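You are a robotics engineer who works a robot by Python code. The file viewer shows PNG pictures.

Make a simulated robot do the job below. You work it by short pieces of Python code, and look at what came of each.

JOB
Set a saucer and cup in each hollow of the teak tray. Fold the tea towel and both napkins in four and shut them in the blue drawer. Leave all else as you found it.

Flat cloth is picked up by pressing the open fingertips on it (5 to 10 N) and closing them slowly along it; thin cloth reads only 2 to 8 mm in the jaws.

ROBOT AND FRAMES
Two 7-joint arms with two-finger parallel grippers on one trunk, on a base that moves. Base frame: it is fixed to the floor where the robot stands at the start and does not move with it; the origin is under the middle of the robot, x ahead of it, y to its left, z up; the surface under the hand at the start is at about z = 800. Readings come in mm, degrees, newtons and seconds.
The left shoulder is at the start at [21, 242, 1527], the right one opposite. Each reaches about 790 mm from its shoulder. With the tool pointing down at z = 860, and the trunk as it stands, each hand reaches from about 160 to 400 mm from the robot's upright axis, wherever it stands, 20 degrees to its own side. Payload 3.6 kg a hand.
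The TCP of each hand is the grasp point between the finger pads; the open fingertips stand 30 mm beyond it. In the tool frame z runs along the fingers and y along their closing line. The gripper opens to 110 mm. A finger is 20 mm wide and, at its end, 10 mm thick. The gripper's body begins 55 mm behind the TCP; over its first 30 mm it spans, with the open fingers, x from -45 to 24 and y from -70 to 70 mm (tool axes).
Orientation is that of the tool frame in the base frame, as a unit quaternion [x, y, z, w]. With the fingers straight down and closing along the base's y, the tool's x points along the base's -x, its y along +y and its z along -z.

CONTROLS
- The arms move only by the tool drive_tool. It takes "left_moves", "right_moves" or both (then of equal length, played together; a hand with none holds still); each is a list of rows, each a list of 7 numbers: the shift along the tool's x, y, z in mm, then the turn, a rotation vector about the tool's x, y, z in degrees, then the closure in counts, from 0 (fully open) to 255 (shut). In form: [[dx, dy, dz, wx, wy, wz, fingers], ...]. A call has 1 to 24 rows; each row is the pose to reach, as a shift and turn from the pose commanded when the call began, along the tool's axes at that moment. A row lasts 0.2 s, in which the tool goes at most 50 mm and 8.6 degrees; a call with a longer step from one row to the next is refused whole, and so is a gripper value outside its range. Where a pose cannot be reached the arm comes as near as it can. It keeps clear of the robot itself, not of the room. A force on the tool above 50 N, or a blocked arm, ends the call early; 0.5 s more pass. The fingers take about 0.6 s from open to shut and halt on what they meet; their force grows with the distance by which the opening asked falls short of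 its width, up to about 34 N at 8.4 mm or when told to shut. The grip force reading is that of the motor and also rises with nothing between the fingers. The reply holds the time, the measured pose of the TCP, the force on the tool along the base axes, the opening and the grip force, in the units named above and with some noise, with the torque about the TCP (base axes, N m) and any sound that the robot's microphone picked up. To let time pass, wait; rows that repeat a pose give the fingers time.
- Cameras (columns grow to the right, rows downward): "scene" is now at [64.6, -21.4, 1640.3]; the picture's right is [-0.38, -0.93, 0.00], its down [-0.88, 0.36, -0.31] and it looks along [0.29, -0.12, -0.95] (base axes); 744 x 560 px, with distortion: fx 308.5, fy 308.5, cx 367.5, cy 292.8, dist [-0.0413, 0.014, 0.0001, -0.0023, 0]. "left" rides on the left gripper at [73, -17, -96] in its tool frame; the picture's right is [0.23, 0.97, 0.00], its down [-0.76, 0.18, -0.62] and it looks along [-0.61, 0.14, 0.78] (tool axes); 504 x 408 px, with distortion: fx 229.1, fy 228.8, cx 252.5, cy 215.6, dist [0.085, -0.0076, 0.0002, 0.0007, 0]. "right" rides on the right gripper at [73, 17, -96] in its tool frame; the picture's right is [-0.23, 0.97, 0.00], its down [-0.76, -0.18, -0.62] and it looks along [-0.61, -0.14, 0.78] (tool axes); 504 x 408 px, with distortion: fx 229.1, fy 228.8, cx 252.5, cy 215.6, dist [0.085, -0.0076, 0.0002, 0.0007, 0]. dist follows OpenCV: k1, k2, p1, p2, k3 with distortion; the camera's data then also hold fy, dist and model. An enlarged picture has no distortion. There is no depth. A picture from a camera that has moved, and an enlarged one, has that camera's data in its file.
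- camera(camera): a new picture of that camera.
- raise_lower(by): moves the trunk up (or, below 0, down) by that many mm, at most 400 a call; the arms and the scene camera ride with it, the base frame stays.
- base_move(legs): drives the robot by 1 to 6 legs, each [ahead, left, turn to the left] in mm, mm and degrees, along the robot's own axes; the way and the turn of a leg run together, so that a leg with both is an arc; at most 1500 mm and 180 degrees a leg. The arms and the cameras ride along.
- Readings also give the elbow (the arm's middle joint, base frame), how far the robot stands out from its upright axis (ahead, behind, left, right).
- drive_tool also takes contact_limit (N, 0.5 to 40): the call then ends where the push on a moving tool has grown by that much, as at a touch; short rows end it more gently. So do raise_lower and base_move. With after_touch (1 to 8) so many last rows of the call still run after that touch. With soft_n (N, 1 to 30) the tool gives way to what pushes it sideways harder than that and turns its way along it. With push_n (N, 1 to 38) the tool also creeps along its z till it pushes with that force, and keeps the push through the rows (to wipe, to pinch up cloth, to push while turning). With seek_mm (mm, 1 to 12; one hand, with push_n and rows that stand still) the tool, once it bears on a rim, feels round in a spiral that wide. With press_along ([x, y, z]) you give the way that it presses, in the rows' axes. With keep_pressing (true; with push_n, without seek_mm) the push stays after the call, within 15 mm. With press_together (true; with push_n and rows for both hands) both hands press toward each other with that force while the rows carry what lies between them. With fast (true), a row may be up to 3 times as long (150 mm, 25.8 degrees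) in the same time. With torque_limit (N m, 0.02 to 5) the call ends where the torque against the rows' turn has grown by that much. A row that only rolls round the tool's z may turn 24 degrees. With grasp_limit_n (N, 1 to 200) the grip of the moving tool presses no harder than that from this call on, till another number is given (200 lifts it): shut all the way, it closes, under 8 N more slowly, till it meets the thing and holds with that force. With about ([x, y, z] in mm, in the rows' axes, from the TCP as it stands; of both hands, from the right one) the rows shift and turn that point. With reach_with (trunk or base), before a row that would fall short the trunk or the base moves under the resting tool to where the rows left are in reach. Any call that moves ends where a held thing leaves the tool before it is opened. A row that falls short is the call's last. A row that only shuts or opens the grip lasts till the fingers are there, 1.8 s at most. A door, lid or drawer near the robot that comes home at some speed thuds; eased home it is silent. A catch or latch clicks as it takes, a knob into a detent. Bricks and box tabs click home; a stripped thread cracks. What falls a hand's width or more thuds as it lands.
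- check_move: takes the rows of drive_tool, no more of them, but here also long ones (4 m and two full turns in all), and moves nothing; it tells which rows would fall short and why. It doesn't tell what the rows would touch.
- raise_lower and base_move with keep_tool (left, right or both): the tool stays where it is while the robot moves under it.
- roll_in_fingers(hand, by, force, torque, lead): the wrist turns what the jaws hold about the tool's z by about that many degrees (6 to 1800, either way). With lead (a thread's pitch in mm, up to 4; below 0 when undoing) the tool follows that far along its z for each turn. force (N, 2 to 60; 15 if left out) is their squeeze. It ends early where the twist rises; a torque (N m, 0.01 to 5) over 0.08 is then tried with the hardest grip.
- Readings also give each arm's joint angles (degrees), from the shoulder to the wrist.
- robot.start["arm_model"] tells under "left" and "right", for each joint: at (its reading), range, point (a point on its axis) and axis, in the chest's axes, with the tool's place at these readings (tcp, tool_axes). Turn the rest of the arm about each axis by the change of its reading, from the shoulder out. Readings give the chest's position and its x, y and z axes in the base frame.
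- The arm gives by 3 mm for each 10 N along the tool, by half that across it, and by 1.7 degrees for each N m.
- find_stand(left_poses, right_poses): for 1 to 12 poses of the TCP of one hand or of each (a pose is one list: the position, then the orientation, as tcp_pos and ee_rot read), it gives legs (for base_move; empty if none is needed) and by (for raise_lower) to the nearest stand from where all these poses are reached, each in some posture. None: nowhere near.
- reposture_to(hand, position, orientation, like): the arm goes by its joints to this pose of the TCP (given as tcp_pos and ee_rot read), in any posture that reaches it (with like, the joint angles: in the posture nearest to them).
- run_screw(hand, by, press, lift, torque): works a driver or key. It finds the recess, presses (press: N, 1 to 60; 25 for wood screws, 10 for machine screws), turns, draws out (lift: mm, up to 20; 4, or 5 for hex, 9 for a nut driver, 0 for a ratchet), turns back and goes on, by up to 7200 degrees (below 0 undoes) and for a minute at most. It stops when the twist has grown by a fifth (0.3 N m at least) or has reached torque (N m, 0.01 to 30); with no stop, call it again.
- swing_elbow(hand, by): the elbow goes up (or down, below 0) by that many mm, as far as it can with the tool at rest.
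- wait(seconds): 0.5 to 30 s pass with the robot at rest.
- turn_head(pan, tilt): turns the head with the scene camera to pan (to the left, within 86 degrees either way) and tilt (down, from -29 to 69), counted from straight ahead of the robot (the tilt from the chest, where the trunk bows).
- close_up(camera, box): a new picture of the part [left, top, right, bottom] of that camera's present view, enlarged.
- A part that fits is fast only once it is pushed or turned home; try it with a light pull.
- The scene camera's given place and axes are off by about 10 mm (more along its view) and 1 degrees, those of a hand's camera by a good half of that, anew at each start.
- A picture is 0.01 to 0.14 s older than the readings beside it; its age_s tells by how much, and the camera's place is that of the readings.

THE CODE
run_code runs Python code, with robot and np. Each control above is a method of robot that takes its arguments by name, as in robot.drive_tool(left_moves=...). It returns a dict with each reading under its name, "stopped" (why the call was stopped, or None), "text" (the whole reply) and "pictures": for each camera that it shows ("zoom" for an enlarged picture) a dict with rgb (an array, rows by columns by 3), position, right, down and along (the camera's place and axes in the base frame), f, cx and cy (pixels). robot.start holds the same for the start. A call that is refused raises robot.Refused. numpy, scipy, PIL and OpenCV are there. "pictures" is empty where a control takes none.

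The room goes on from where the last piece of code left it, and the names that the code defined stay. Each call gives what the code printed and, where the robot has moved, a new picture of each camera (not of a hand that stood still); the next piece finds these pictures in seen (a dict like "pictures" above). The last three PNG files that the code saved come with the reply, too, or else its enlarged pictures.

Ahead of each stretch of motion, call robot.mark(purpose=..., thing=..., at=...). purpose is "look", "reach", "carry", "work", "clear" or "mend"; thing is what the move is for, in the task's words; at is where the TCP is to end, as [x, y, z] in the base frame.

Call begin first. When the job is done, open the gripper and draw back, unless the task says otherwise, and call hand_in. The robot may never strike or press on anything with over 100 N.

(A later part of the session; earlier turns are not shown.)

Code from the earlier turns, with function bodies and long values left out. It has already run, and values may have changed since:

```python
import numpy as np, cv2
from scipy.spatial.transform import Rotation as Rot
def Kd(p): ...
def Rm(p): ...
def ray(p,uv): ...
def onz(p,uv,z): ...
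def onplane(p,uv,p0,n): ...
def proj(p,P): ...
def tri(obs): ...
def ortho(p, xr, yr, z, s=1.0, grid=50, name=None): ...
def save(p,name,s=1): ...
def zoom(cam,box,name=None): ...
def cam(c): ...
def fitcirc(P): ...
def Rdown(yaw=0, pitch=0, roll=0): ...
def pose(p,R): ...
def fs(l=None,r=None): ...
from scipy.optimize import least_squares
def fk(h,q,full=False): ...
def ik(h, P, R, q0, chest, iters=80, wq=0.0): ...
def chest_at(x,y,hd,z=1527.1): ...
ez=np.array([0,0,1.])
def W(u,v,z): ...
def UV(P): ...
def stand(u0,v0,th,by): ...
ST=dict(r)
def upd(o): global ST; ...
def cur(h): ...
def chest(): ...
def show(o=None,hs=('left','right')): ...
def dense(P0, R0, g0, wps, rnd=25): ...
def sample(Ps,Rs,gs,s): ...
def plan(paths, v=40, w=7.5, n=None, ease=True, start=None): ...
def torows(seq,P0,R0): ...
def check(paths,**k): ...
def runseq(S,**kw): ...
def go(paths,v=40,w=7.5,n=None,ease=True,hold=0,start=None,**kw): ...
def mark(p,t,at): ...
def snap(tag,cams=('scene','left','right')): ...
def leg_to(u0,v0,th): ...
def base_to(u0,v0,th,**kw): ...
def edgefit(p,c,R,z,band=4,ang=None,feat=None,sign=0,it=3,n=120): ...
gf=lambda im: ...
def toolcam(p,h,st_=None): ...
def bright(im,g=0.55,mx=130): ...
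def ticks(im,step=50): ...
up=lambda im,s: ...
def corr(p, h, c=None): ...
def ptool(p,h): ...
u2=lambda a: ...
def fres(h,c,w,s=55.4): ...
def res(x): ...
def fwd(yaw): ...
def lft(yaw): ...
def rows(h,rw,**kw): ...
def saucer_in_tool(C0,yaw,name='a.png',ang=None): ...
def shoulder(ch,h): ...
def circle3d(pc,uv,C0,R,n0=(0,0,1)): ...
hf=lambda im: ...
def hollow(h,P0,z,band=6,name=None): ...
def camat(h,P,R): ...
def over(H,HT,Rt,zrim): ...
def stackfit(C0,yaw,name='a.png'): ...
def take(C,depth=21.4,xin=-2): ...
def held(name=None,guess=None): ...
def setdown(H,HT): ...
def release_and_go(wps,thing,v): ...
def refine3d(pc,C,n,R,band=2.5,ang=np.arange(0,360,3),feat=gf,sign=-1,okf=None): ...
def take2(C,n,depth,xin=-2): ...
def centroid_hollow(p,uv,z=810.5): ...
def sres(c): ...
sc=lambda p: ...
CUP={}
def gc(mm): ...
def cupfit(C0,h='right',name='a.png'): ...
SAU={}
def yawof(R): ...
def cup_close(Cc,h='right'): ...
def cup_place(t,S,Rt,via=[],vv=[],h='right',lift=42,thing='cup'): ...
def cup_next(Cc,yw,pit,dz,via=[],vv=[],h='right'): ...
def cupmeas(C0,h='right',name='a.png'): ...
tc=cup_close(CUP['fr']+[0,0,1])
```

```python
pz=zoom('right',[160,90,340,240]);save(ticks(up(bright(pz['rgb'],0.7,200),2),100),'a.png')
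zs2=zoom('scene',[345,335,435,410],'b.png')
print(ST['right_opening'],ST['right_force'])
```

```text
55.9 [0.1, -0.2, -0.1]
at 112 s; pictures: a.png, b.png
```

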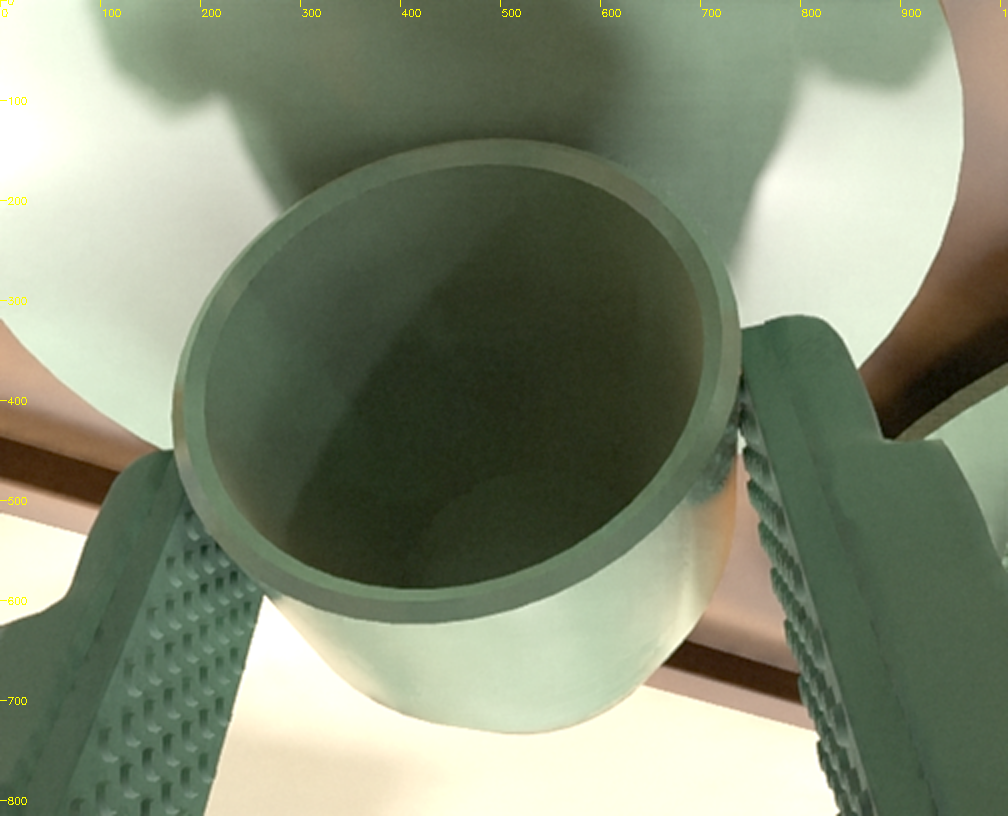

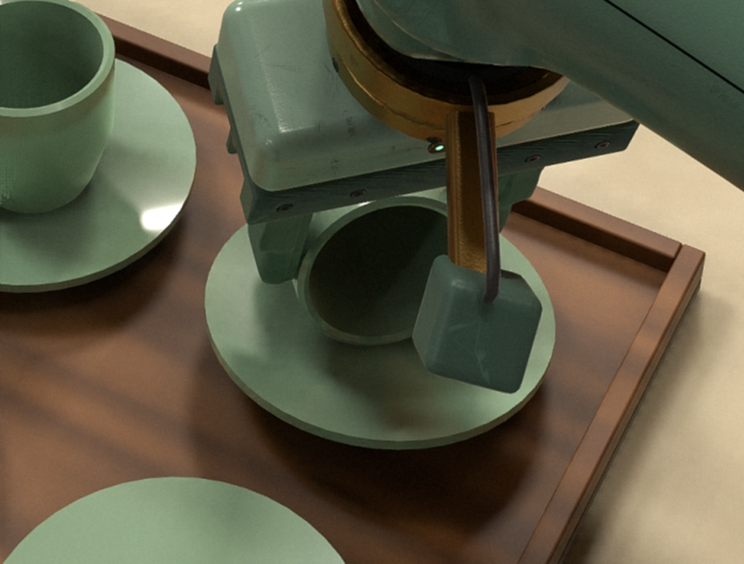

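```python
pc=corr(pz,'right');ps=sc(zs2)
pts=u2([(172,420),(190,330),(280,215),(390,155),(500,138),(610,160),(700,235),(741,350),(725,440),(670,515),(570,590),(430,623),(330,612),(240,565),(190,490)])
pts2=np.array([(297,278),(306,315),(330,335),(375,346),(410,339),(400,196),(345,212),(312,242),(440,201)],float)
def circ_multi(obs,C0,n0,R):
    def f(x):
        n=Rot.from_rotvec(x[3:6]).apply(n0);r=[]
        for p,uv,w in obs:
            P=onplane(p,uv,x[:3],n);r+=list((np.linalg.norm(P-x[:3],axis=1)-R)*w)
        return r+list(x[3:6]*0.01)
    s=least_squares(f,np.r_[C0,0,0,0]);return s.x[:3],Rot.from_rotvec(s.x[3:6]).apply(n0),np.std(s.fun)
P,R=cur('right')
for tl in (30,60,90):
    n0=ez*np.cos(np.radians(tl))-fwd(48)*np.sin(np.radians(tl))
    for ob in ([(pc,pts,1)],[(pc,pts,1),(ps,pts2,0.3)]):
        Cc,n,s=circ_multi(ob,P-ez*20,n0,29.4);print(tl,Cc,'tool',R.T@(Cc-P),'n fwd,left,up',np.round([n@fwd(48)*100,n@lft(48)*100,n[2]*100]),'tilt %.1f'%np.degrees(np.arccos(n[2])),'%.2f'%s)
for k,uv in {'fr':(380,312)}.items():
    c,R_,s,e=edgefit(ps,onz(ps,uv,824.3),55,824.3,band=4,feat=gf,sign=-1,ang=np.arange(110,300,3));print(circle3d(ps,e,np.r_[c,824.3],55.25),SAU['fr'])
```

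```text
30 [564.  564.  852.2] tool [ 8.4  0.7 25.3] n fwd,left,up [-13.  18.  97.] tilt 13.0 0.17
30 [563.3 563.4 852.7] tool [ 9.   0.9 24.5] n fwd,left,up [-12.  19.  97.] tilt 12.9 1.04
60 [561.7 560.2 847.7] tool [13.9 -0.  28. ] n fwd,left,up [-99.   4.  14.] tilt 81.7 0.16
60 [561.4 559.9 848.1] tool [14.3 -0.  27.5] n fwd,left,up [-99.   3.  14.] tilt 82.2 0.27
90 [561.7 560.2 847.7] tool [13.9 -0.  28. ] n fwd,left,up [-99.   4.  14.] tilt 81.7 0.16
90 [561.4 559.9 848.1] tool [14.3 -0.  27.5] n fwd,left,up [-99.   3.  14.] tilt 82.2 0.27
(array([564.3, 562.5, 827.9]), array([ 0., -0.,  1.]), np.float64(0.25111564979992207)) [566.1 562.2 824.3]
at 112 s; pictures: none, as the robot has not moved
```

```python
P,R=cur('right')
Pg=np.array([563.5,562.2,856.5])
for yw2 in (48,0,-40,140,200):
    paths={'right':[(Pg,Rdown(48,40)),(Pg+ez*60,Rdown(48,40)),(Pg+ez*60,Rdown((48+yw2)/2,0)),(Pg+ez*50,Rdown(yw2,-42)),(Pg+ez*12,Rdown(yw2,-42))]}
    print(yw2,end=' ');check(paths)
    q=np.array(ST['right_joint angles']);S=plan(paths)['right'];mx=0
    for p_,r_,g_ in S: q,e,pts=ik('right',p_,r_,q,chest(),30);mx=max(mx,e)
    print('    ',q,mx,UV(pts[3]))
```

```text
48 18 rows: right hand would fall short: row 17, 18 (row 17: the arm is stretched; short by 22.0 mm and 4.0 degrees; the last pose is in reach with the trunk moved by -150.0 mm; with reach_with the robot looks for a place from which the rows are in reach)
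     [  66.8   21.8  -29.9   20.6  112.3 -156.7   79.3] 20.38288784827996 [ 523.4  344.3 1102.7]
0 19 rows: every row is in reach
     [  54.    27.6   -3.7   34.8  113.1 -146.4  113.2] 0.19476676218988578 [ 538.   286.1 1060.9]
-40 22 rows: every row is in reach
     [  33.    17.    27.    71.6   96.5 -136.6  141.5] 0.216078417607881 [470.9 243.2 974.8]
140 23 rows: every row is in reach
     [  56.3   29.8  -58.8   67.3   92.3 -154.6   19.8] 0.08738798533843962 [ 530.5  292.3 1055.7]
200 29 rows: every row is in reach
     [  39.8   48.4  -55.1  102.3   46.9 -108.2  -50. ] 0.03985522760233088 [ 563.2  174.9 1047.9]
at 112 s; pictures: scene
```

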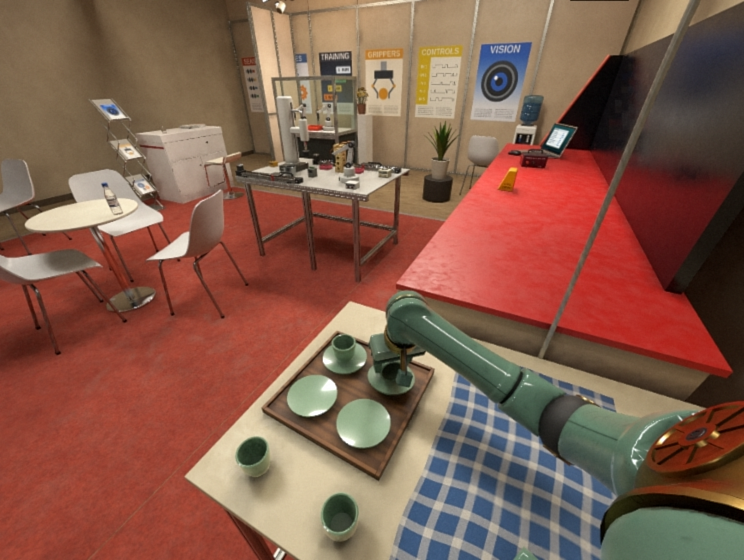

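```python
mark('mend','cup',Pg)
o=rows('right',[[0,0,0,0,0,0,gc(78)]])
pz=zoom('right',[150,70,350,240]);save(ticks(up(bright(pz['rgb'],0.7,200),2),100),'a.png')
zs2=zoom('scene',[345,335,435,410],'b.png')
```

```text
t 112.6 stopped None base [36.7, 224.3, 69.9] chestz 1228.8 out [540.0, 300.0, 320.0, 500.0]
  right [563.7 562.4 878.7] uv [632.3 484.  878.7] yaw 48.1 zax [ 23.  26. -94.] F [0.2, -0.4, 0.0] T [0.05, 0.04, 0.01] open 78.0 gf 0.1 
     q [25.3, 37.1, -15.4, 99.8, 64.6, -110.7, 74.3] elb uv [519.1 165.5 996.2]
  >> right joints allow a turn about the tool's z of: [150.0, -260.0]
at 113 s; pictures: scene, right, a.png, b.png
```

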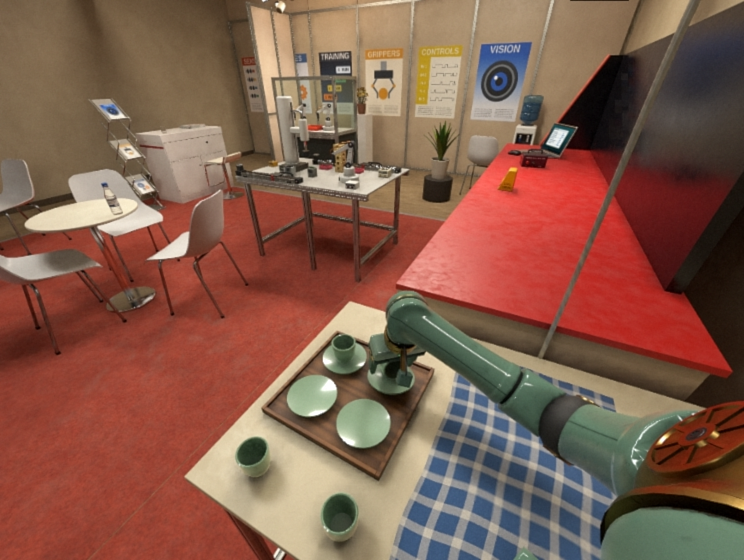

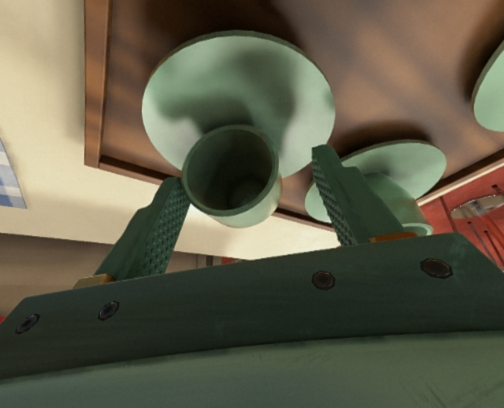

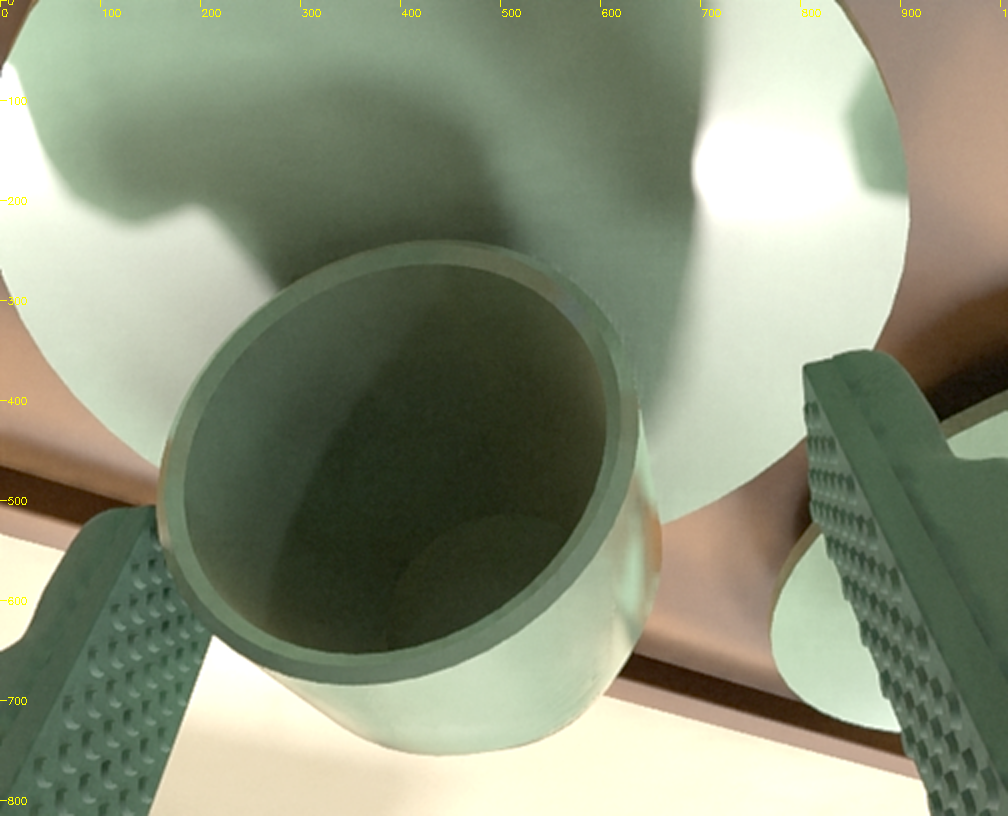

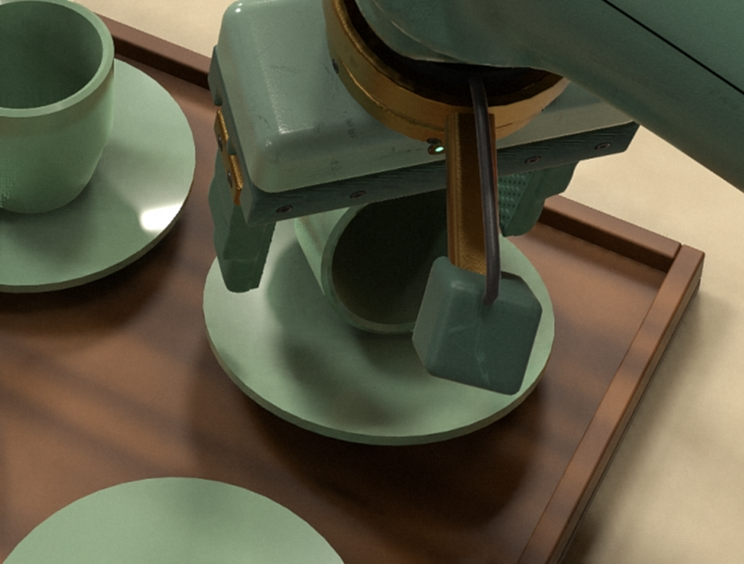

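```python
pz2=zoom('right',[150,70,350,240]);print('change',np.abs(pz2['rgb'].astype(float)-pz['rgb']).mean())
pc=corr(pz,'right');ps=sc(zs2)
pts=u2([(157,510),(175,410),(250,312),(350,254),(440,240),(530,255),(600,305),(638,410),(622,510),(560,590),(470,660),(360,685),(270,668),(200,615),(167,560)])
pts2=np.array([(321,270),(333,305),(360,328),(400,334),(329,235),(350,209)],float)
P,R=cur('right')
n0=ez*0.1-fwd(48)
for ob in ([(pc,pts,1)],[(pc,pts,1),(ps,pts2,0.3)]):
    Cc,n,s=circ_multi(ob,P-ez*30,n0/np.linalg.norm(n0),29.4);print(Cc,'tool',R.T@(Cc-P),'n fwd,left,up',np.round([n@fwd(48)*100,n@lft(48)*100,n[2]*100]),'tilt %.1f'%np.degrees(np.arccos(n[2])),'%.2f'%s)
pw=corr(zoom('right',[120,10,360,204]),'right');save(ticks(up(pw['rgb'],2),100),'a.png')
Cs,ns,s,E=refine3d(pw,np.array([565,562,825.]),np.array([0.03,0.03,1]),55.08,band=6,ang=48+np.r_[np.arange(50,310,3)]);print(Cs,ns*100,s)
```

```text
change 7.834967320261438
[568.8 555.3 848.8] tool [12.1 -8.5 27.4] n fwd,left,up [-98.  -3.  18.] tilt 79.7 0.19
[568.9 555.4 848.8] tool [11.9 -8.6 27.5] n fwd,left,up [-98.  -3.  18.] tilt 79.5 0.23
[564.  563.4 827.1] [12.   2.6 99.2] 0.02612967357405438
at 113 s; pictures: a.png
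```

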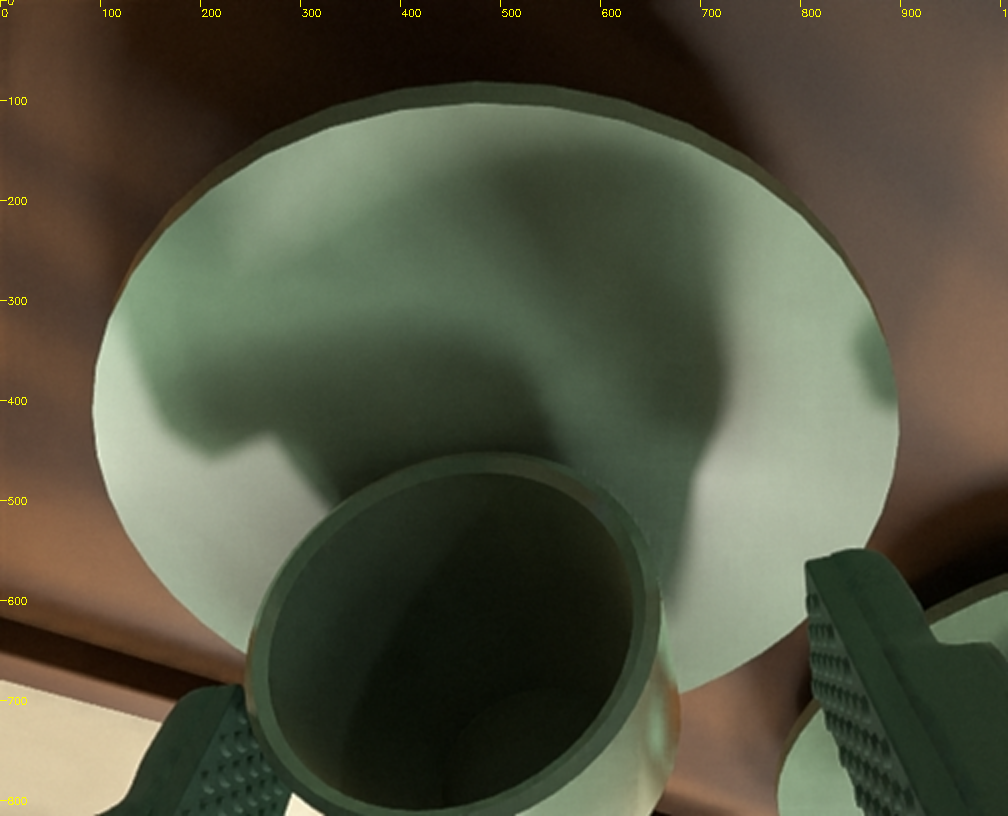

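```python
Ccup=Cc.copy();ncup=n.copy()
P,R=cur('right');Rg=Rdown(49,40)
Pg=P-fwd(48)*1-lft(48)*1.5;Pg[2]=859
mark('mend','cup',Pg)
o=go({'right':[(Pg,Rg)]},v=8,w=5)
pz=zoom('right',[130,70,370,264]);save(ticks(up(bright(pz['rgb'],0.7,200),2),100),'a.png')
pc=corr(pz,'right');im=up(bright(pz['rgb'],0.7,200),2)
def ring(C,n,R,N=90):
    a=np.cross(n,[0,0,1.] if abs(n[2])<0.9 else [1.,0,0]);a/=np.linalg.norm(a);b=np.cross(n,a);t=np.linspace(0,2*np.pi,N,endpoint=False)
    return C+R*(np.outer(np.cos(t),a)+np.outer(np.sin(t),b))
def dots(im,uv,s=2,col=(255,0,0),r=1):
    for q_ in uv:
        if np.isfinite(q_).all(): cv2.circle(im,(int(q_[0]*s+.5),int(q_[1]*s+.5)),r,col,-1)
dots(im,proj(pc,ring(Ccup,ncup,29.4)));save(ticks(im,100),'a.png')
```

```text
t 114.8 stopped None base [36.7, 224.4, 69.9] chestz 1228.8 out [540.0, 300.0, 320.0, 500.0]
  right [564.5 560.8 860.3] uv [632.9 482.3 860.3] yaw 49.0 zax [ 42.  48. -77.] F [0.2, 0.3, 0.0] T [-0.04, 0.06, -0.01] open 78.0 gf 0.1 
     q [13.0, 38.6, -16.5, 106.8, 35.2, -83.7, 70.7] elb uv [499.2 115.8 983.1]
  >> right joints allow a turn about the tool's z of: [130.0, -310.0]
at 115 s; pictures: scene, right, a.png
```

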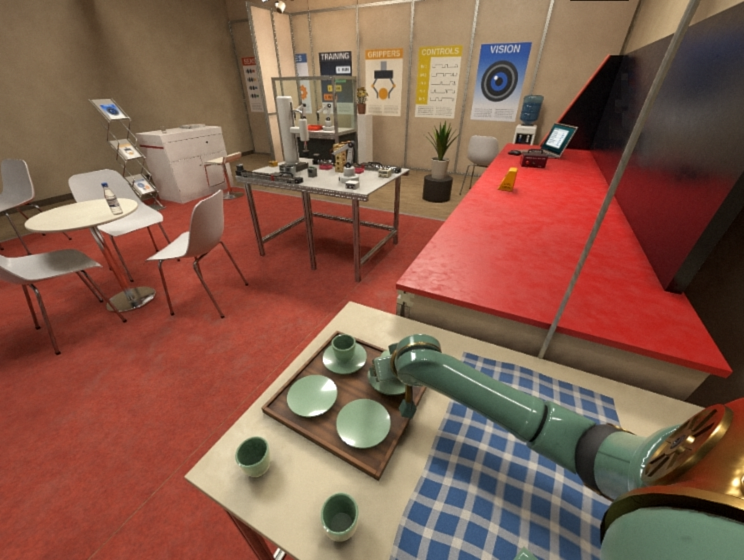

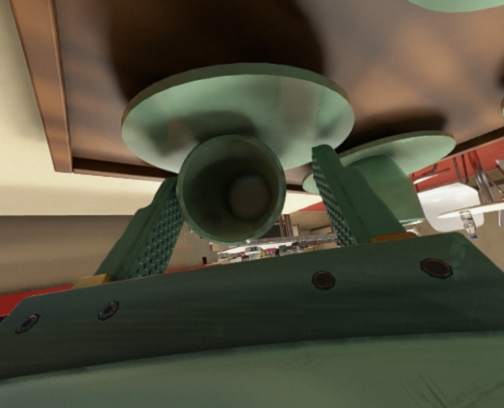

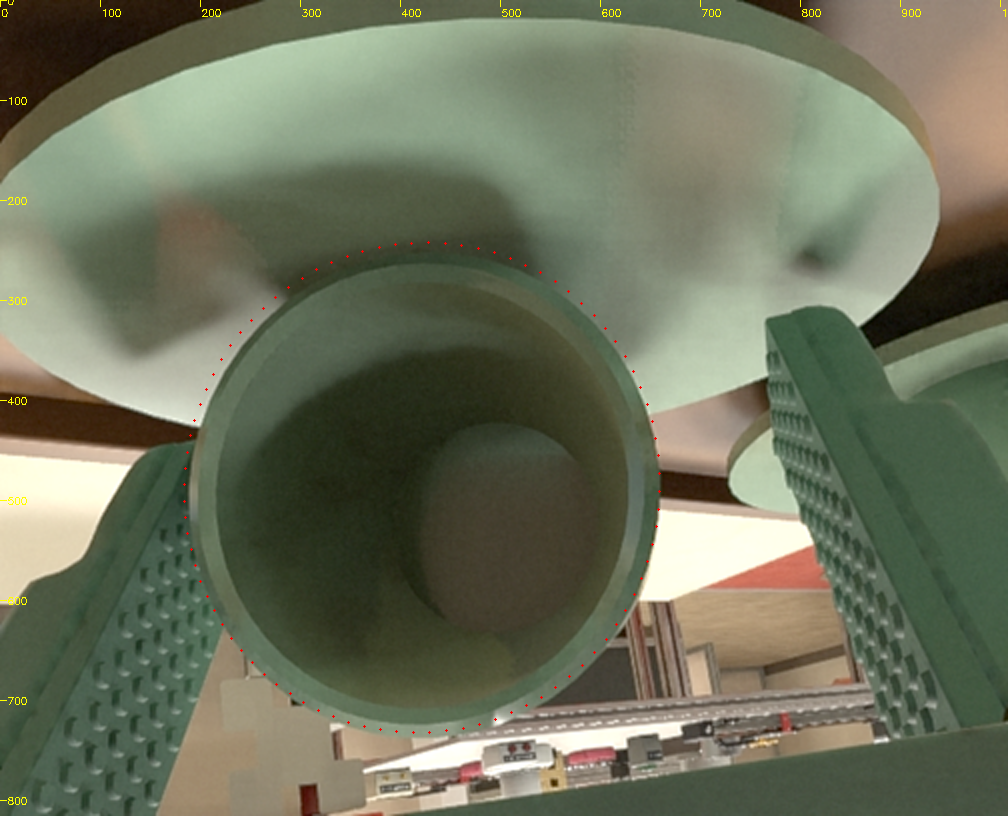

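```python
P,R=cur('right');d=R.T@(fwd(49)*2.5-lft(49)*6-ez*0.8)
o=rows('right',[list(d*0.6)+[0,0,0,gc(66)],list(d)+[0,0,0,255]],grasp_limit_n=32)
P,R=cur('right');d=R.T@ez
o=rows('right',[list(d*z)+[0,0,0,255] for z in (3,9,17,25)])
pz=zoom('right',[130,70,370,264]);save(ticks(up(bright(pz['rgb'],0.7,200),2),100),'a.png')
zs2=zoom('scene',[345,335,435,410],'b.png')
```

```text
t 115.7 stopped None base [36.7, 224.4, 69.9] chestz 1228.8 out [540.0, 300.0, 320.0, 510.0]
  right [570.6 558.3 859.1] uv [638.6 479.  859.1] yaw 49.0 zax [ 42.  48. -77.] F [0.3, -0.2, 0.9] T [0.01, 0.08, 0.03] open 56.7 gf 34.5 
     q [12.6, 39.5, -16.1, 106.3, 35.4, -82.4, 70.0] elb uv [502.  112.3 984.9]
  >> right joints allow a turn about the tool's z of: [140.0, -280.0]
t 116.9 stopped None base [36.7, 224.4, 69.9] chestz 1228.8 out [540.0, 300.0, 320.0, 510.0]
  right [571.1 558.5 883.9] uv [639.1 479.2 883.9] yaw 49.1 zax [ 42.  48. -77.] F [0.4, 0.1, -1.1] T [-0.01, 0.08, 0.02] open 56.9 gf 33.6 
     q [13.6, 40.2, -14.4, 109.5, 39.4, -87.7, 70.9] elb uv [507.3 114.8 989. ]
  >> right joints allow a turn about the tool's z of: [140.0, -280.0]
at 117 s; pictures: scene, right, a.png, b.png
```

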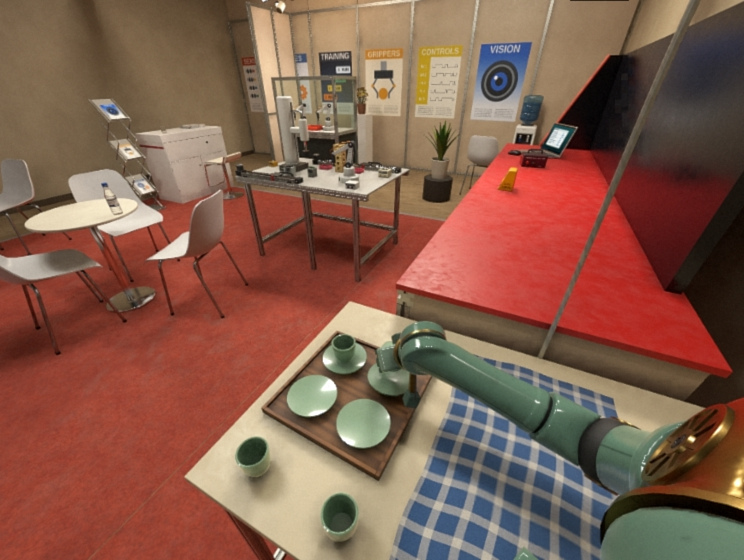

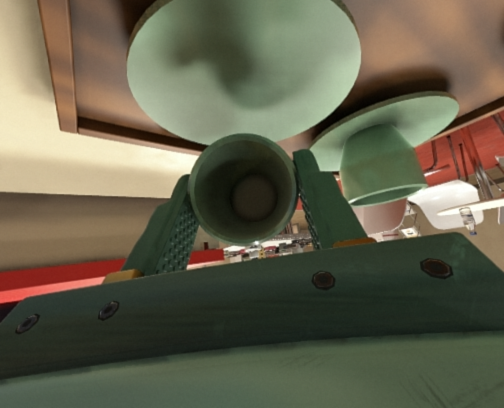

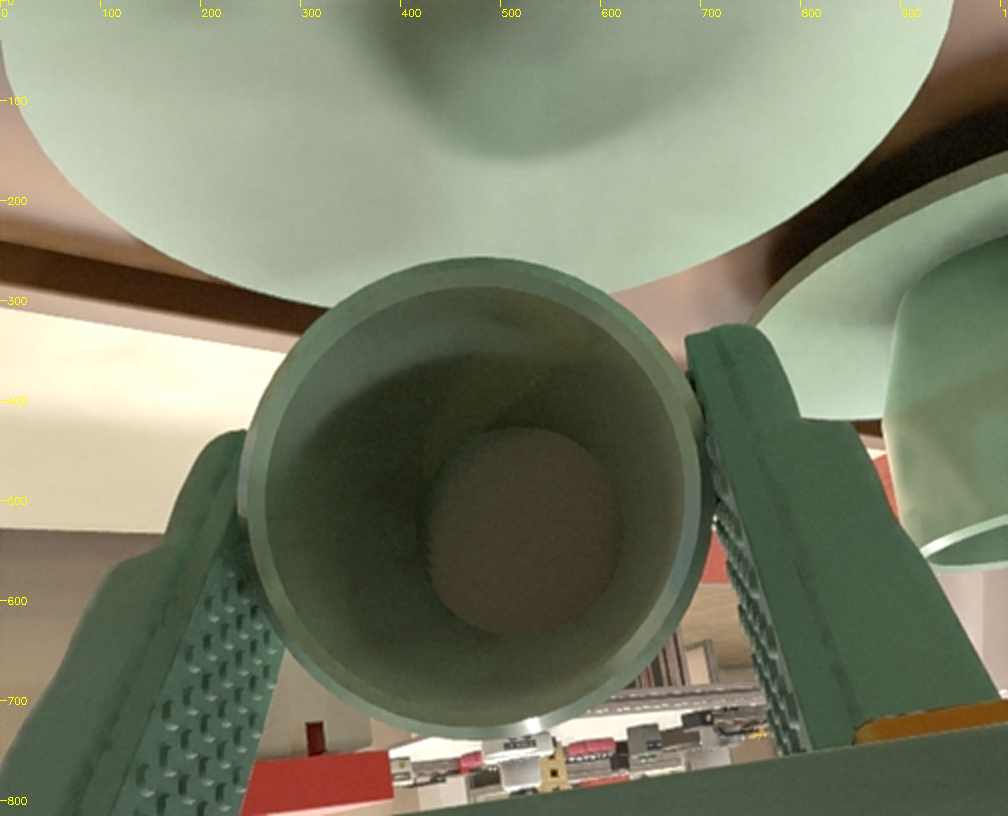

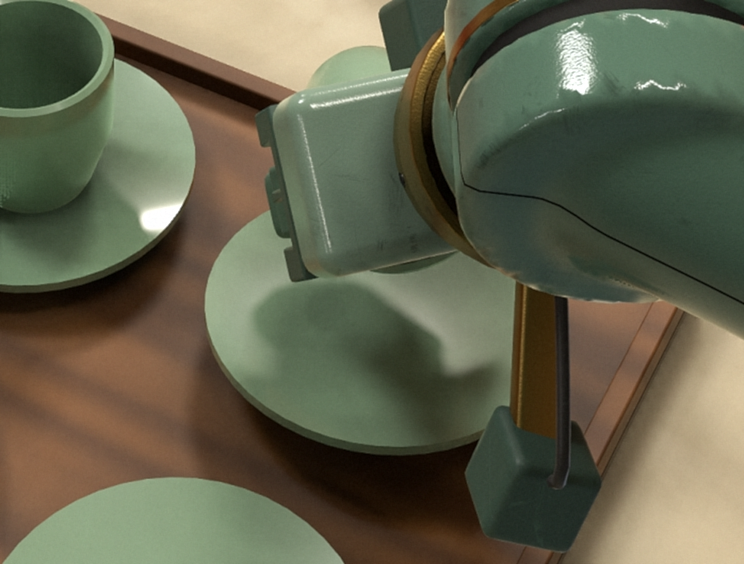

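```python
pc=corr(pz,'right');P,R=cur('right')
pts=u2([(238,490),(300,340),(390,275),(480,257),(580,282),(670,360),(716,490),(690,610),(610,700),(480,739),(370,712),(280,635)])
bot=u2([(428,531),(523,427),(621,530),(524,636),(455,457),(593,606),(592,456),(456,605)])
def cupaxis(pc,pts,bot,C0,n0,depth=47):
    def f(x):
        n=Rot.from_rotvec(x[3:6]).apply(n0)
        r=list(np.linalg.norm(onplane(pc,pts,x[:3],n)-x[:3],axis=1)-29.4)
        B=x[:3]-n*depth;r+=list(np.linalg.norm(onplane(pc,bot,B,n)-B,axis=1)-x[6]);return r+list(x[3:6]*0.01)
    s=least_squares(f,np.r_[C0,0,0,0,17]);return s.x[:3],Rot.from_rotvec(s.x[3:6]).apply(n0),s.x[6],np.std(s.fun)
Cc,n,rb,s=cupaxis(pc,pts,bot,P-ez*11,ncup);print(Cc,'tool',R.T@(Cc-P),R.T@n*100,'tilt',np.degrees(np.arccos(n[2])),rb,s)
tc=R.T@(Cc-P);tn=R.T@n
pw=corr(zoom('right',[110,0,380,200]),'right')
Cs,ns,s,E=refine3d(pw,np.array([563,562,826.]),np.array([0.08,0.02,1]),55.08,band=6,ang=48+np.r_[np.arange(30,330,3)]);print('saucer',Cs,ns*100,s)
im=up(pw['rgb'],2);dots(im,E);save(im,'a.png')
def upright(yw,tn):
    R0=Rdown(yw,-np.degrees(np.arctan2(tn[0],-tn[2]))+0)
    best=min(np.arange(-80,60,0.5),key=lambda p_:-(Rdown(yw,p_)@tn)[2]);R0=Rdown(yw,best)
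    a=R0@tn;ax=np.cross(a,ez);return Rot.from_rotvec(ax/np.linalg.norm(ax)*np.arccos(a[2])).as_matrix()@R0,best
print(upright(10,tn)[1])
```

```text
[572.8 559.3 874.4] tool [ 4.8 -0.7  8.4] [ 64.3  -0.1 -76.6] tilt 79.86387521556975 17.111931937246474 0.32698748587052273
saucer [563.7 563.4 827.3] [ 9.3  0.7 99.6] 0.011647061875724063
-40.0
at 117 s; pictures: a.png
```

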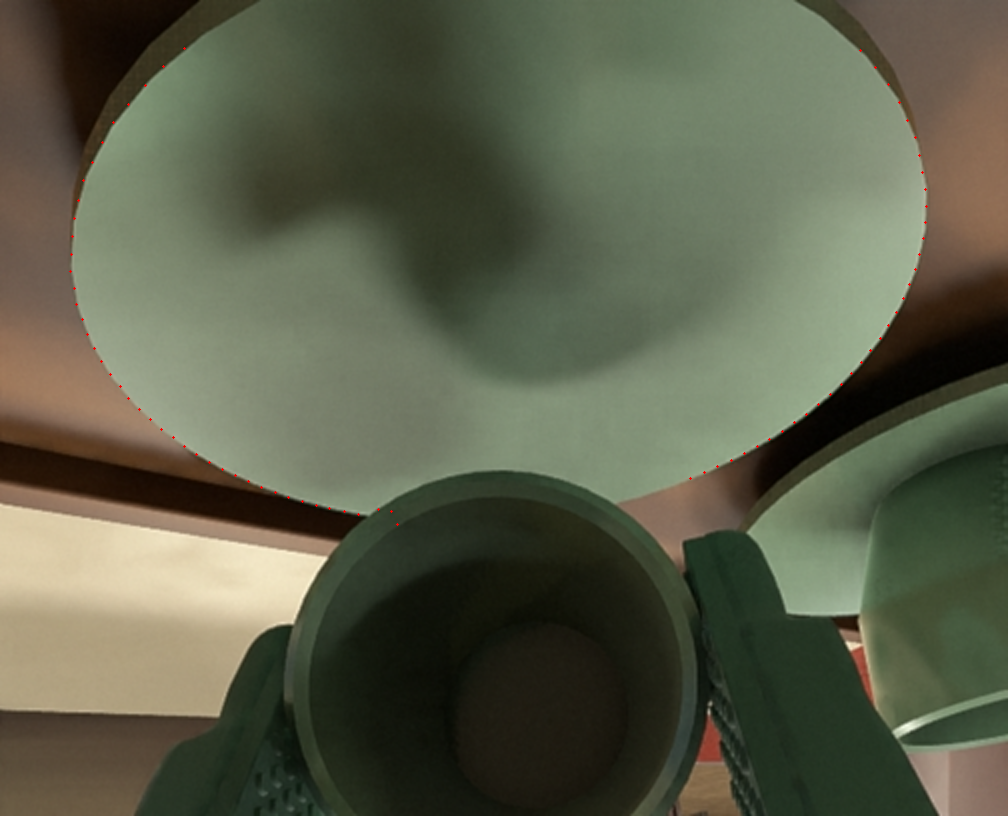

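```python
Sn=np.array([433.6,552.9])
for yw2 in (40,25,10,-5):
    Rt,_=upright(yw2,tn);Pt=np.array([*Sn,883.])-Rt@tc
    Rm_=R@Rot.from_rotvec(Rot.from_matrix(R.T@Rt).as_rotvec()*0.15).as_matrix()
    paths={'right':[(P+ez*18-fwd(5)*12,Rm_),(Pt+ez*14,Rt),(Pt,Rt)]}
    print(yw2,end=' ');check(paths,v=[20,25,12],w=6.5)
    q=np.array(ST['right_joint angles']);S=plan(paths)['right'];mx=0
    for p_,r_,g_ in S: q,e,pts_=ik('right',p_,r_,q,chest(),30);mx=max(mx,e)
    print('    ',q,mx,UV(pts_[3]))
```

```text
40 15 rows: every row is in reach
     [  55.    30.9  -45.9   61.7  146.6 -153.4  118.2] 0.0283417299240114 [ 536.9  284.5 1057.7]
25 15 rows: every row is in reach
     [  47.7   32.5  -34.4   67.6  140.3 -146.9  125.7] 0.026390448625144145 [ 535.3  257.3 1038.1]
10 16 rows: every row is in reach
     [  39.5   32.9  -23.    75.   132.8 -139.7  132.8] 0.018920358959791172 [ 527.2  229.2 1016.6]
-5 17 rows: every row is in reach
     [  31.    31.3  -11.9   83.2  124.4 -133.2  140.5] 0.016949843441928077 [510.5 203.3 993.5]
at 117 s; pictures: scene
```

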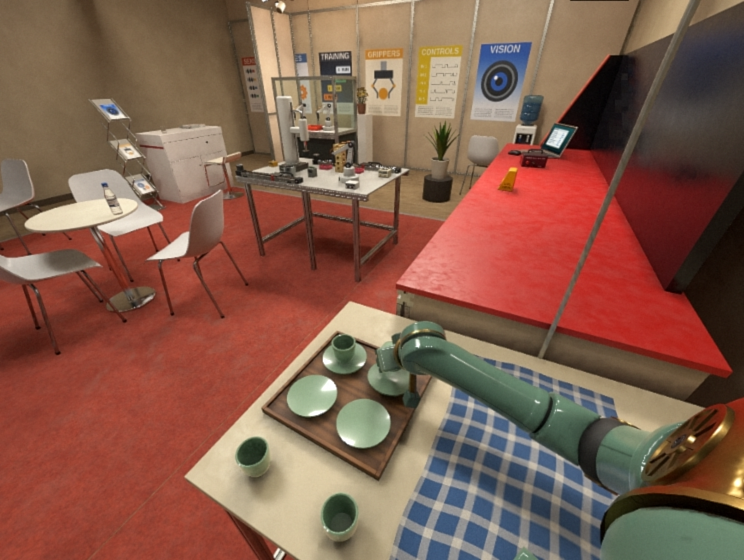

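```python
Rt,_=upright(10,tn);Pt=np.array([*Sn,883.])-Rt@tc
Rm_=R@Rot.from_rotvec(Rot.from_matrix(R.T@Rt).as_rotvec()*0.15).as_matrix()
paths={'right':[(P+ez*18-fwd(5)*12,Rm_),(Pt+ez*14,Rt),(Pt,Rt)]}
mark('carry','cup',Pt-ez*10)
o=go(paths,v=[20,25,12],w=6.5)
P,R=cur('right');Cc=P+R@tc;print(Cc,R@tn*100)
pz=zoom('right',[130,70,370,264]);pc=corr(pz,'right');im=up(bright(pz['rgb'],0.7,200),2)
dots(im,proj(pc,ring(Cc,R@tn,29.4)));dots(im,proj(pc,ring(Cc-47*(R@tn),R@tn,17.1)));dots(im,proj(pc,ring(np.r_[Sn,824.3],ez,55.1)),col=(0,0,255));save(im,'a.png')
zs2=zoom('scene',[320,370,420,460],'b.png')
```

```text
t 120.5 stopped None base [36.7, 224.4, 69.9] chestz 1228.8 out [580.0, 300.0, 320.0, 480.0]
  right [441.8 554.8 885.8] uv [510.4 492.4 885.8] yaw 9.9 zax [-64. -11. -76.] F [-0.2, 0.0, -1.1] T [0.02, 0.0, 0.01] open 56.7 gf 33.7 
     q [39.8, 34.3, -25.0, 75.4, 132.5, -136.4, 130.8] elb uv [ 532.1  225.6 1019.9]
  >> right joints allow a turn about the tool's z of: [60.0, -320.0]
[433.  552.5 882.5] [  0.3  -0.5 100. ]
at 120 s; pictures: scene, right, a.png, b.png
```

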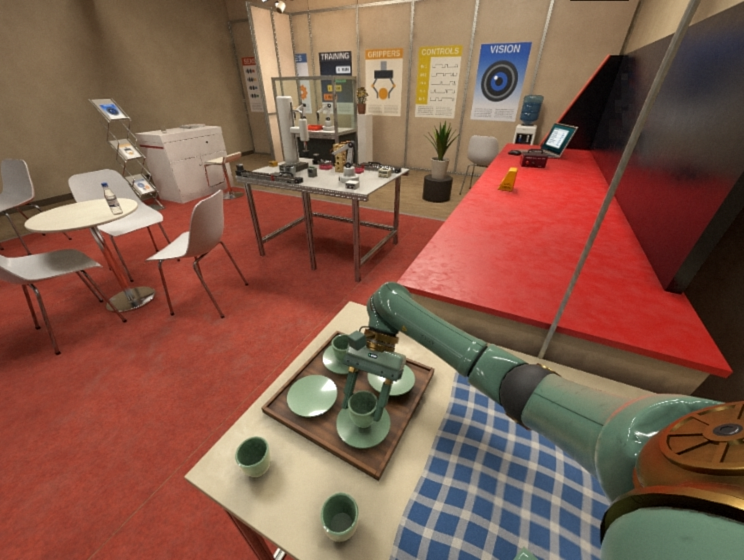

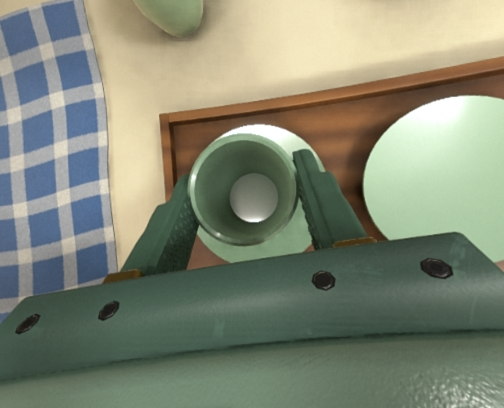

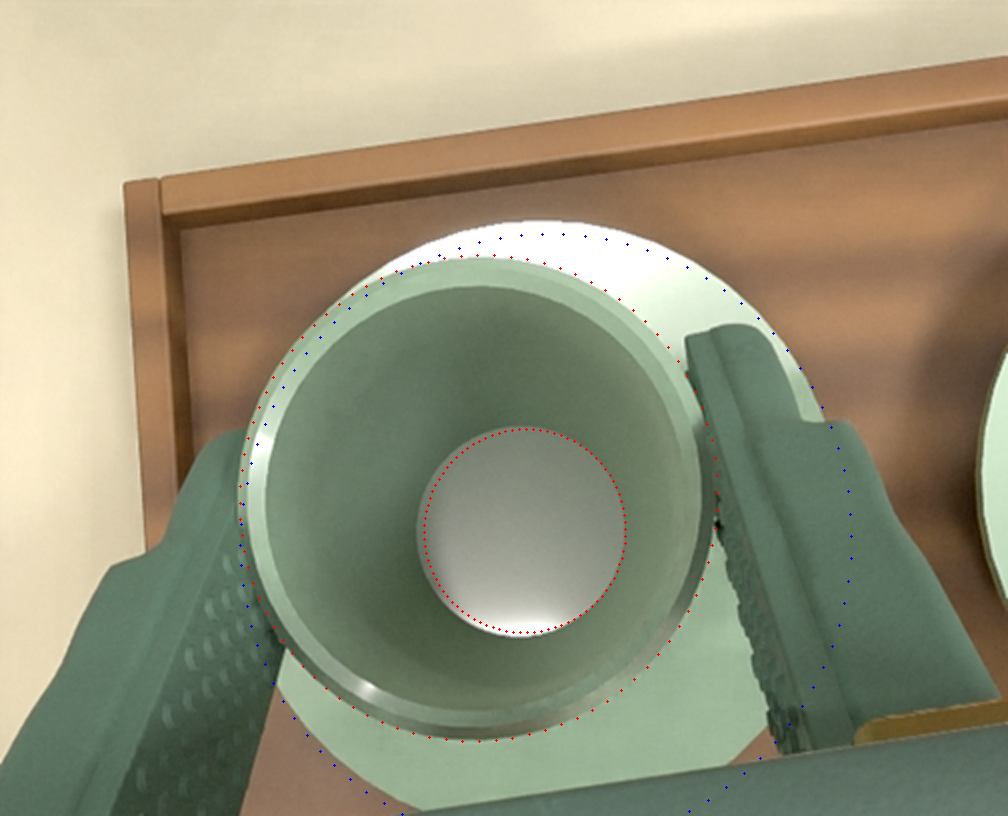

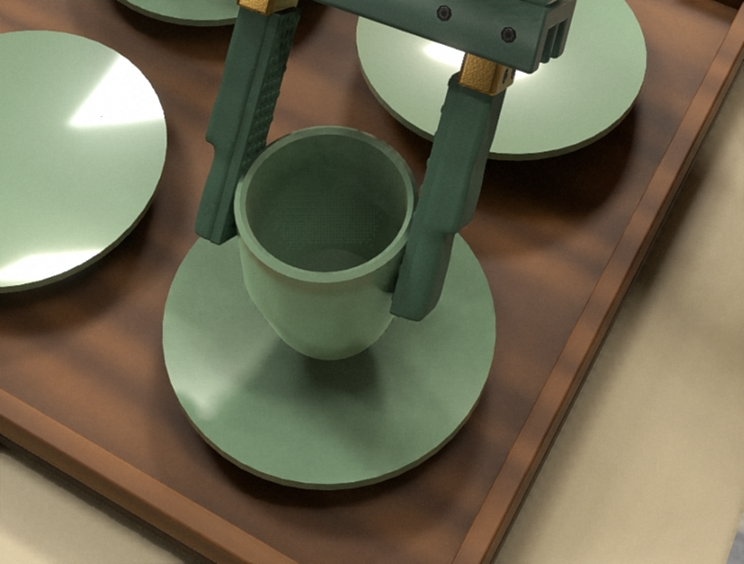

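```python
P,R=cur('right');e=np.array([-1.6,-1.2,0]);dz=(P+R@tc)[2]-872.5
o=rows('right',[list(R.T@(e-ez*z))+[0,0,0,255] for z in (dz-5,dz-2.5,dz-1,dz+0.5,dz+2,dz+3.5,dz+5)],contact_limit=2.5)
P,R=cur('right');print(P+R@tc)
if o['stopped'] and abs((P+R@tc)[2]-872)<3:
    Rg=Rdown(5);Pg=np.array([563.7,563.2,853])-fwd(5)*52
    paths={'right':[(P-R[:,2]*34+ez*6,R,gc(88)),(Pg+ez*48,Rdown(5,-12),gc(88)),(Pg+ez*14,Rg,gc(88)),(Pg,Rg)]};v=[18,30,25,12]
    t=check(paths,v=v)
    if 'every row' in t:
        mark('clear','cup',P-R[:,2]*34+ez*6);rows('right',[[0,0,0,0,0,0,gc(88)]])
        mark('mend','saucer',Pg);o=go(paths,v=v)
        pw=corr(zoom('right',[100,70,420,290]),'right')
        Cs,ns,s,E=refine3d(pw,np.array([563.7,563.4,827.3]),np.array([0.09,0.01,1]),55.08,band=4,ang=5+np.r_[np.arange(60,100,3),np.arange(140,220,3),np.arange(260,300,3)]);P,R=cur('right');print('saucer',Cs,ns*100,s,'tool',R.T@(Cs-P))
        im=up(pw['rgb'],2);dots(im,E);save(im,'a.png')
```

```text
t 122.5 stopped stopped in row 7 (right hand): the force on the tool changed by as much as was asked; the commanded pose now lies on the row's line, as far along as the tool got base [36.7, 224.4, 69.9] chestz 1228.8 out [580.0, 300.0, 320.0, 480.0]
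  right [441.2 554.  874. ] uv [509.7 491.7 874. ] yaw 9.8 zax [-63. -11. -77.] F [-0.4, 0.1, -0.7] T [0.01, -0.05, 0.02] open 56.7 gf 33.6 
     q [38.9, 33.3, -24.5, 74.1, 130.2, -135.5, 128.6] elb uv [ 526.9  226.4 1015.9]
  >> right joints allow a turn about the tool's z of: [60.0, -320.0] | stopped in row 7 (right hand): the force on the tool changed by as much as was asked; the commanded pose now lies on the row's line, as far along as the tool got
[432.4 551.8 870.6]
10 rows: every row is in reach
t 123.0 stopped None base [36.7, 224.4, 69.9] chestz 1228.8 out [570.0, 300.0, 320.0, 480.0]
  right [440.6 553.8 873.5] uv [509.1 491.6 873.5] yaw 9.8 zax [-63. -11. -77.] F [-0.5, -0.1, -0.2] T [0.02, -0.03, 0.01] open 87.9 gf 0.0 
     q [38.8, 33.3, -24.5, 74.2, 130.1, -135.4, 128.6] elb uv [ 526.9  225.1 1015. ]
  >> right joints allow a turn about the tool's z of: [60.0, -320.0]
t 125.3 stopped None base [36.7, 224.4, 69.9] chestz 1228.6 out [540.0, 300.0, 320.0, 480.0]
  right [512.  559.2 853.6] uv [580.6 487.6 853.6] yaw 5.0 zax [   0.   -1. -100.] F [-0.1, 0.1, 0.1] T [-0.02, -0.02, -0.01] open 87.9 gf 0.0 
     q [34.5, 34.6, -25.1, 89.4, 87.4, -127.9, 130.7] elb uv [ 523.7  207.6 1005.8]
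  >> right joints allow a turn about the tool's z of: [40.0, -300.0]
saucer [563.3 562.1 826.1] [ 9.3  0.5 99.6] 0.03868303167666909 tool [-51.3  -1.5  27.6]
at 125 s; pictures: scene, right, a.png
```

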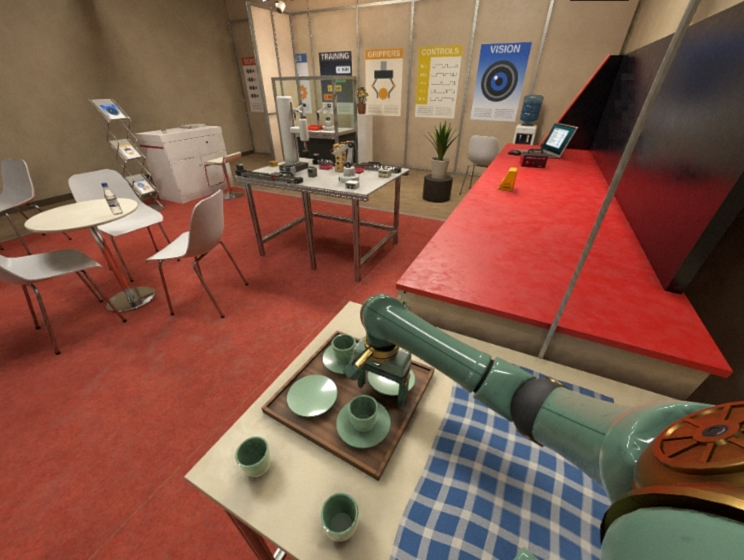

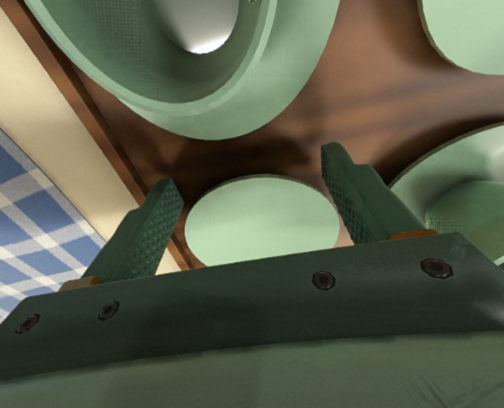

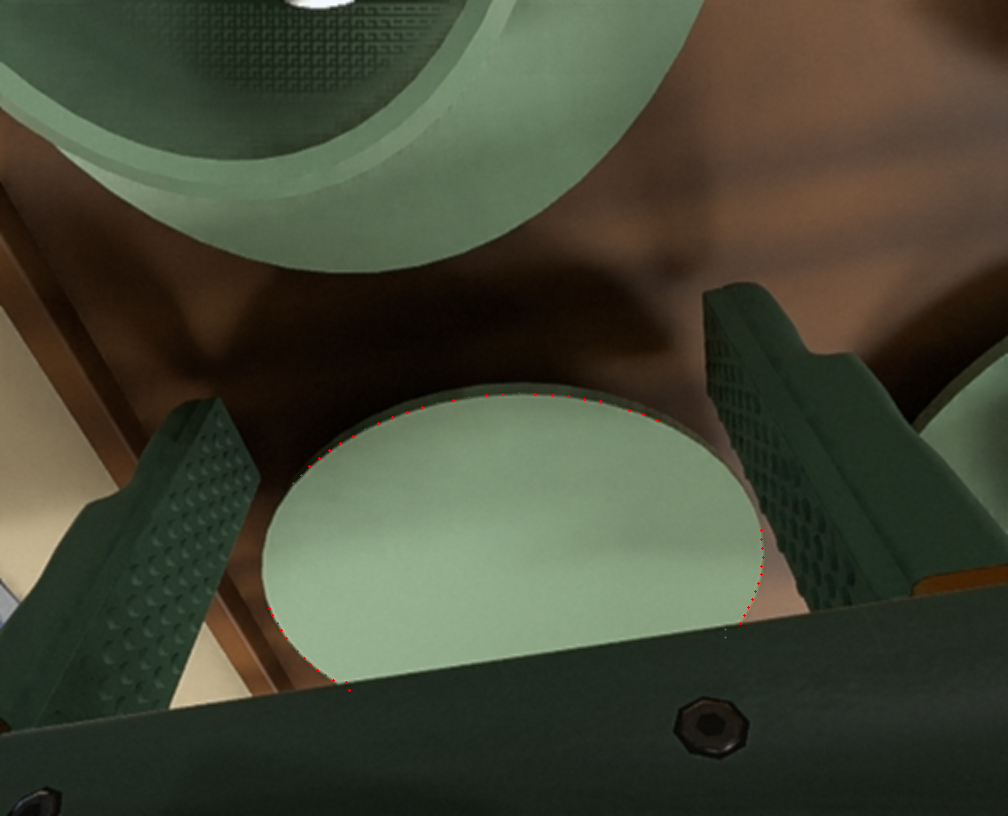

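```python
P,R=cur('right');mark('mend','saucer',P+fwd(5)*13)
g88=gc(88)
o=rows('right',[[-x,-1,1.5,0,0,0,g88] for x in (5,8,10,11.5,13)])
def saufit(C0,n0,yaw):
    pw=corr(zoom('right',[100,70,420,290]),'right')
    Cs,ns,s,E=refine3d(pw,C0,n0,55.08,band=4,ang=yaw+np.r_[np.arange(56,100,3),np.arange(140,220,3),np.arange(260,296,3)]);P,R=cur('right');print('saucer',Cs,ns*100,s,'tool',R.T@(Cs-P))
    im=up(pw['rgb'],2);dots(im,E);save(im,'a.png');return Cs,ns
Cs,ns=saufit(Cs,ns,5)
```

```text
t 126.7 stopped None base [36.7, 224.4, 69.9] chestz 1228.6 out [550.0, 300.0, 320.0, 480.0]
  right [524.9 558.9 851.8] uv [593.4 485.6 851.8] yaw 5.0 zax [   0.   -0. -100.] F [-0.4, 0.1, -0.2] T [0.0, -0.03, -0.01] open 87.9 gf 0.3 
     q [34.9, 35.0, -24.3, 87.3, 86.6, -126.5, 127.7] elb uv [ 525.4  207.1 1008. ]
  >> right joints allow a turn about the tool's z of: [40.0, -300.0]
saucer [566.5 562.  824.3] [ -0.   -0.2 100. ] 0.026444736006098424 tool [-41.7  -0.5  27.6]
at 127 s; pictures: scene, right, a.png
```

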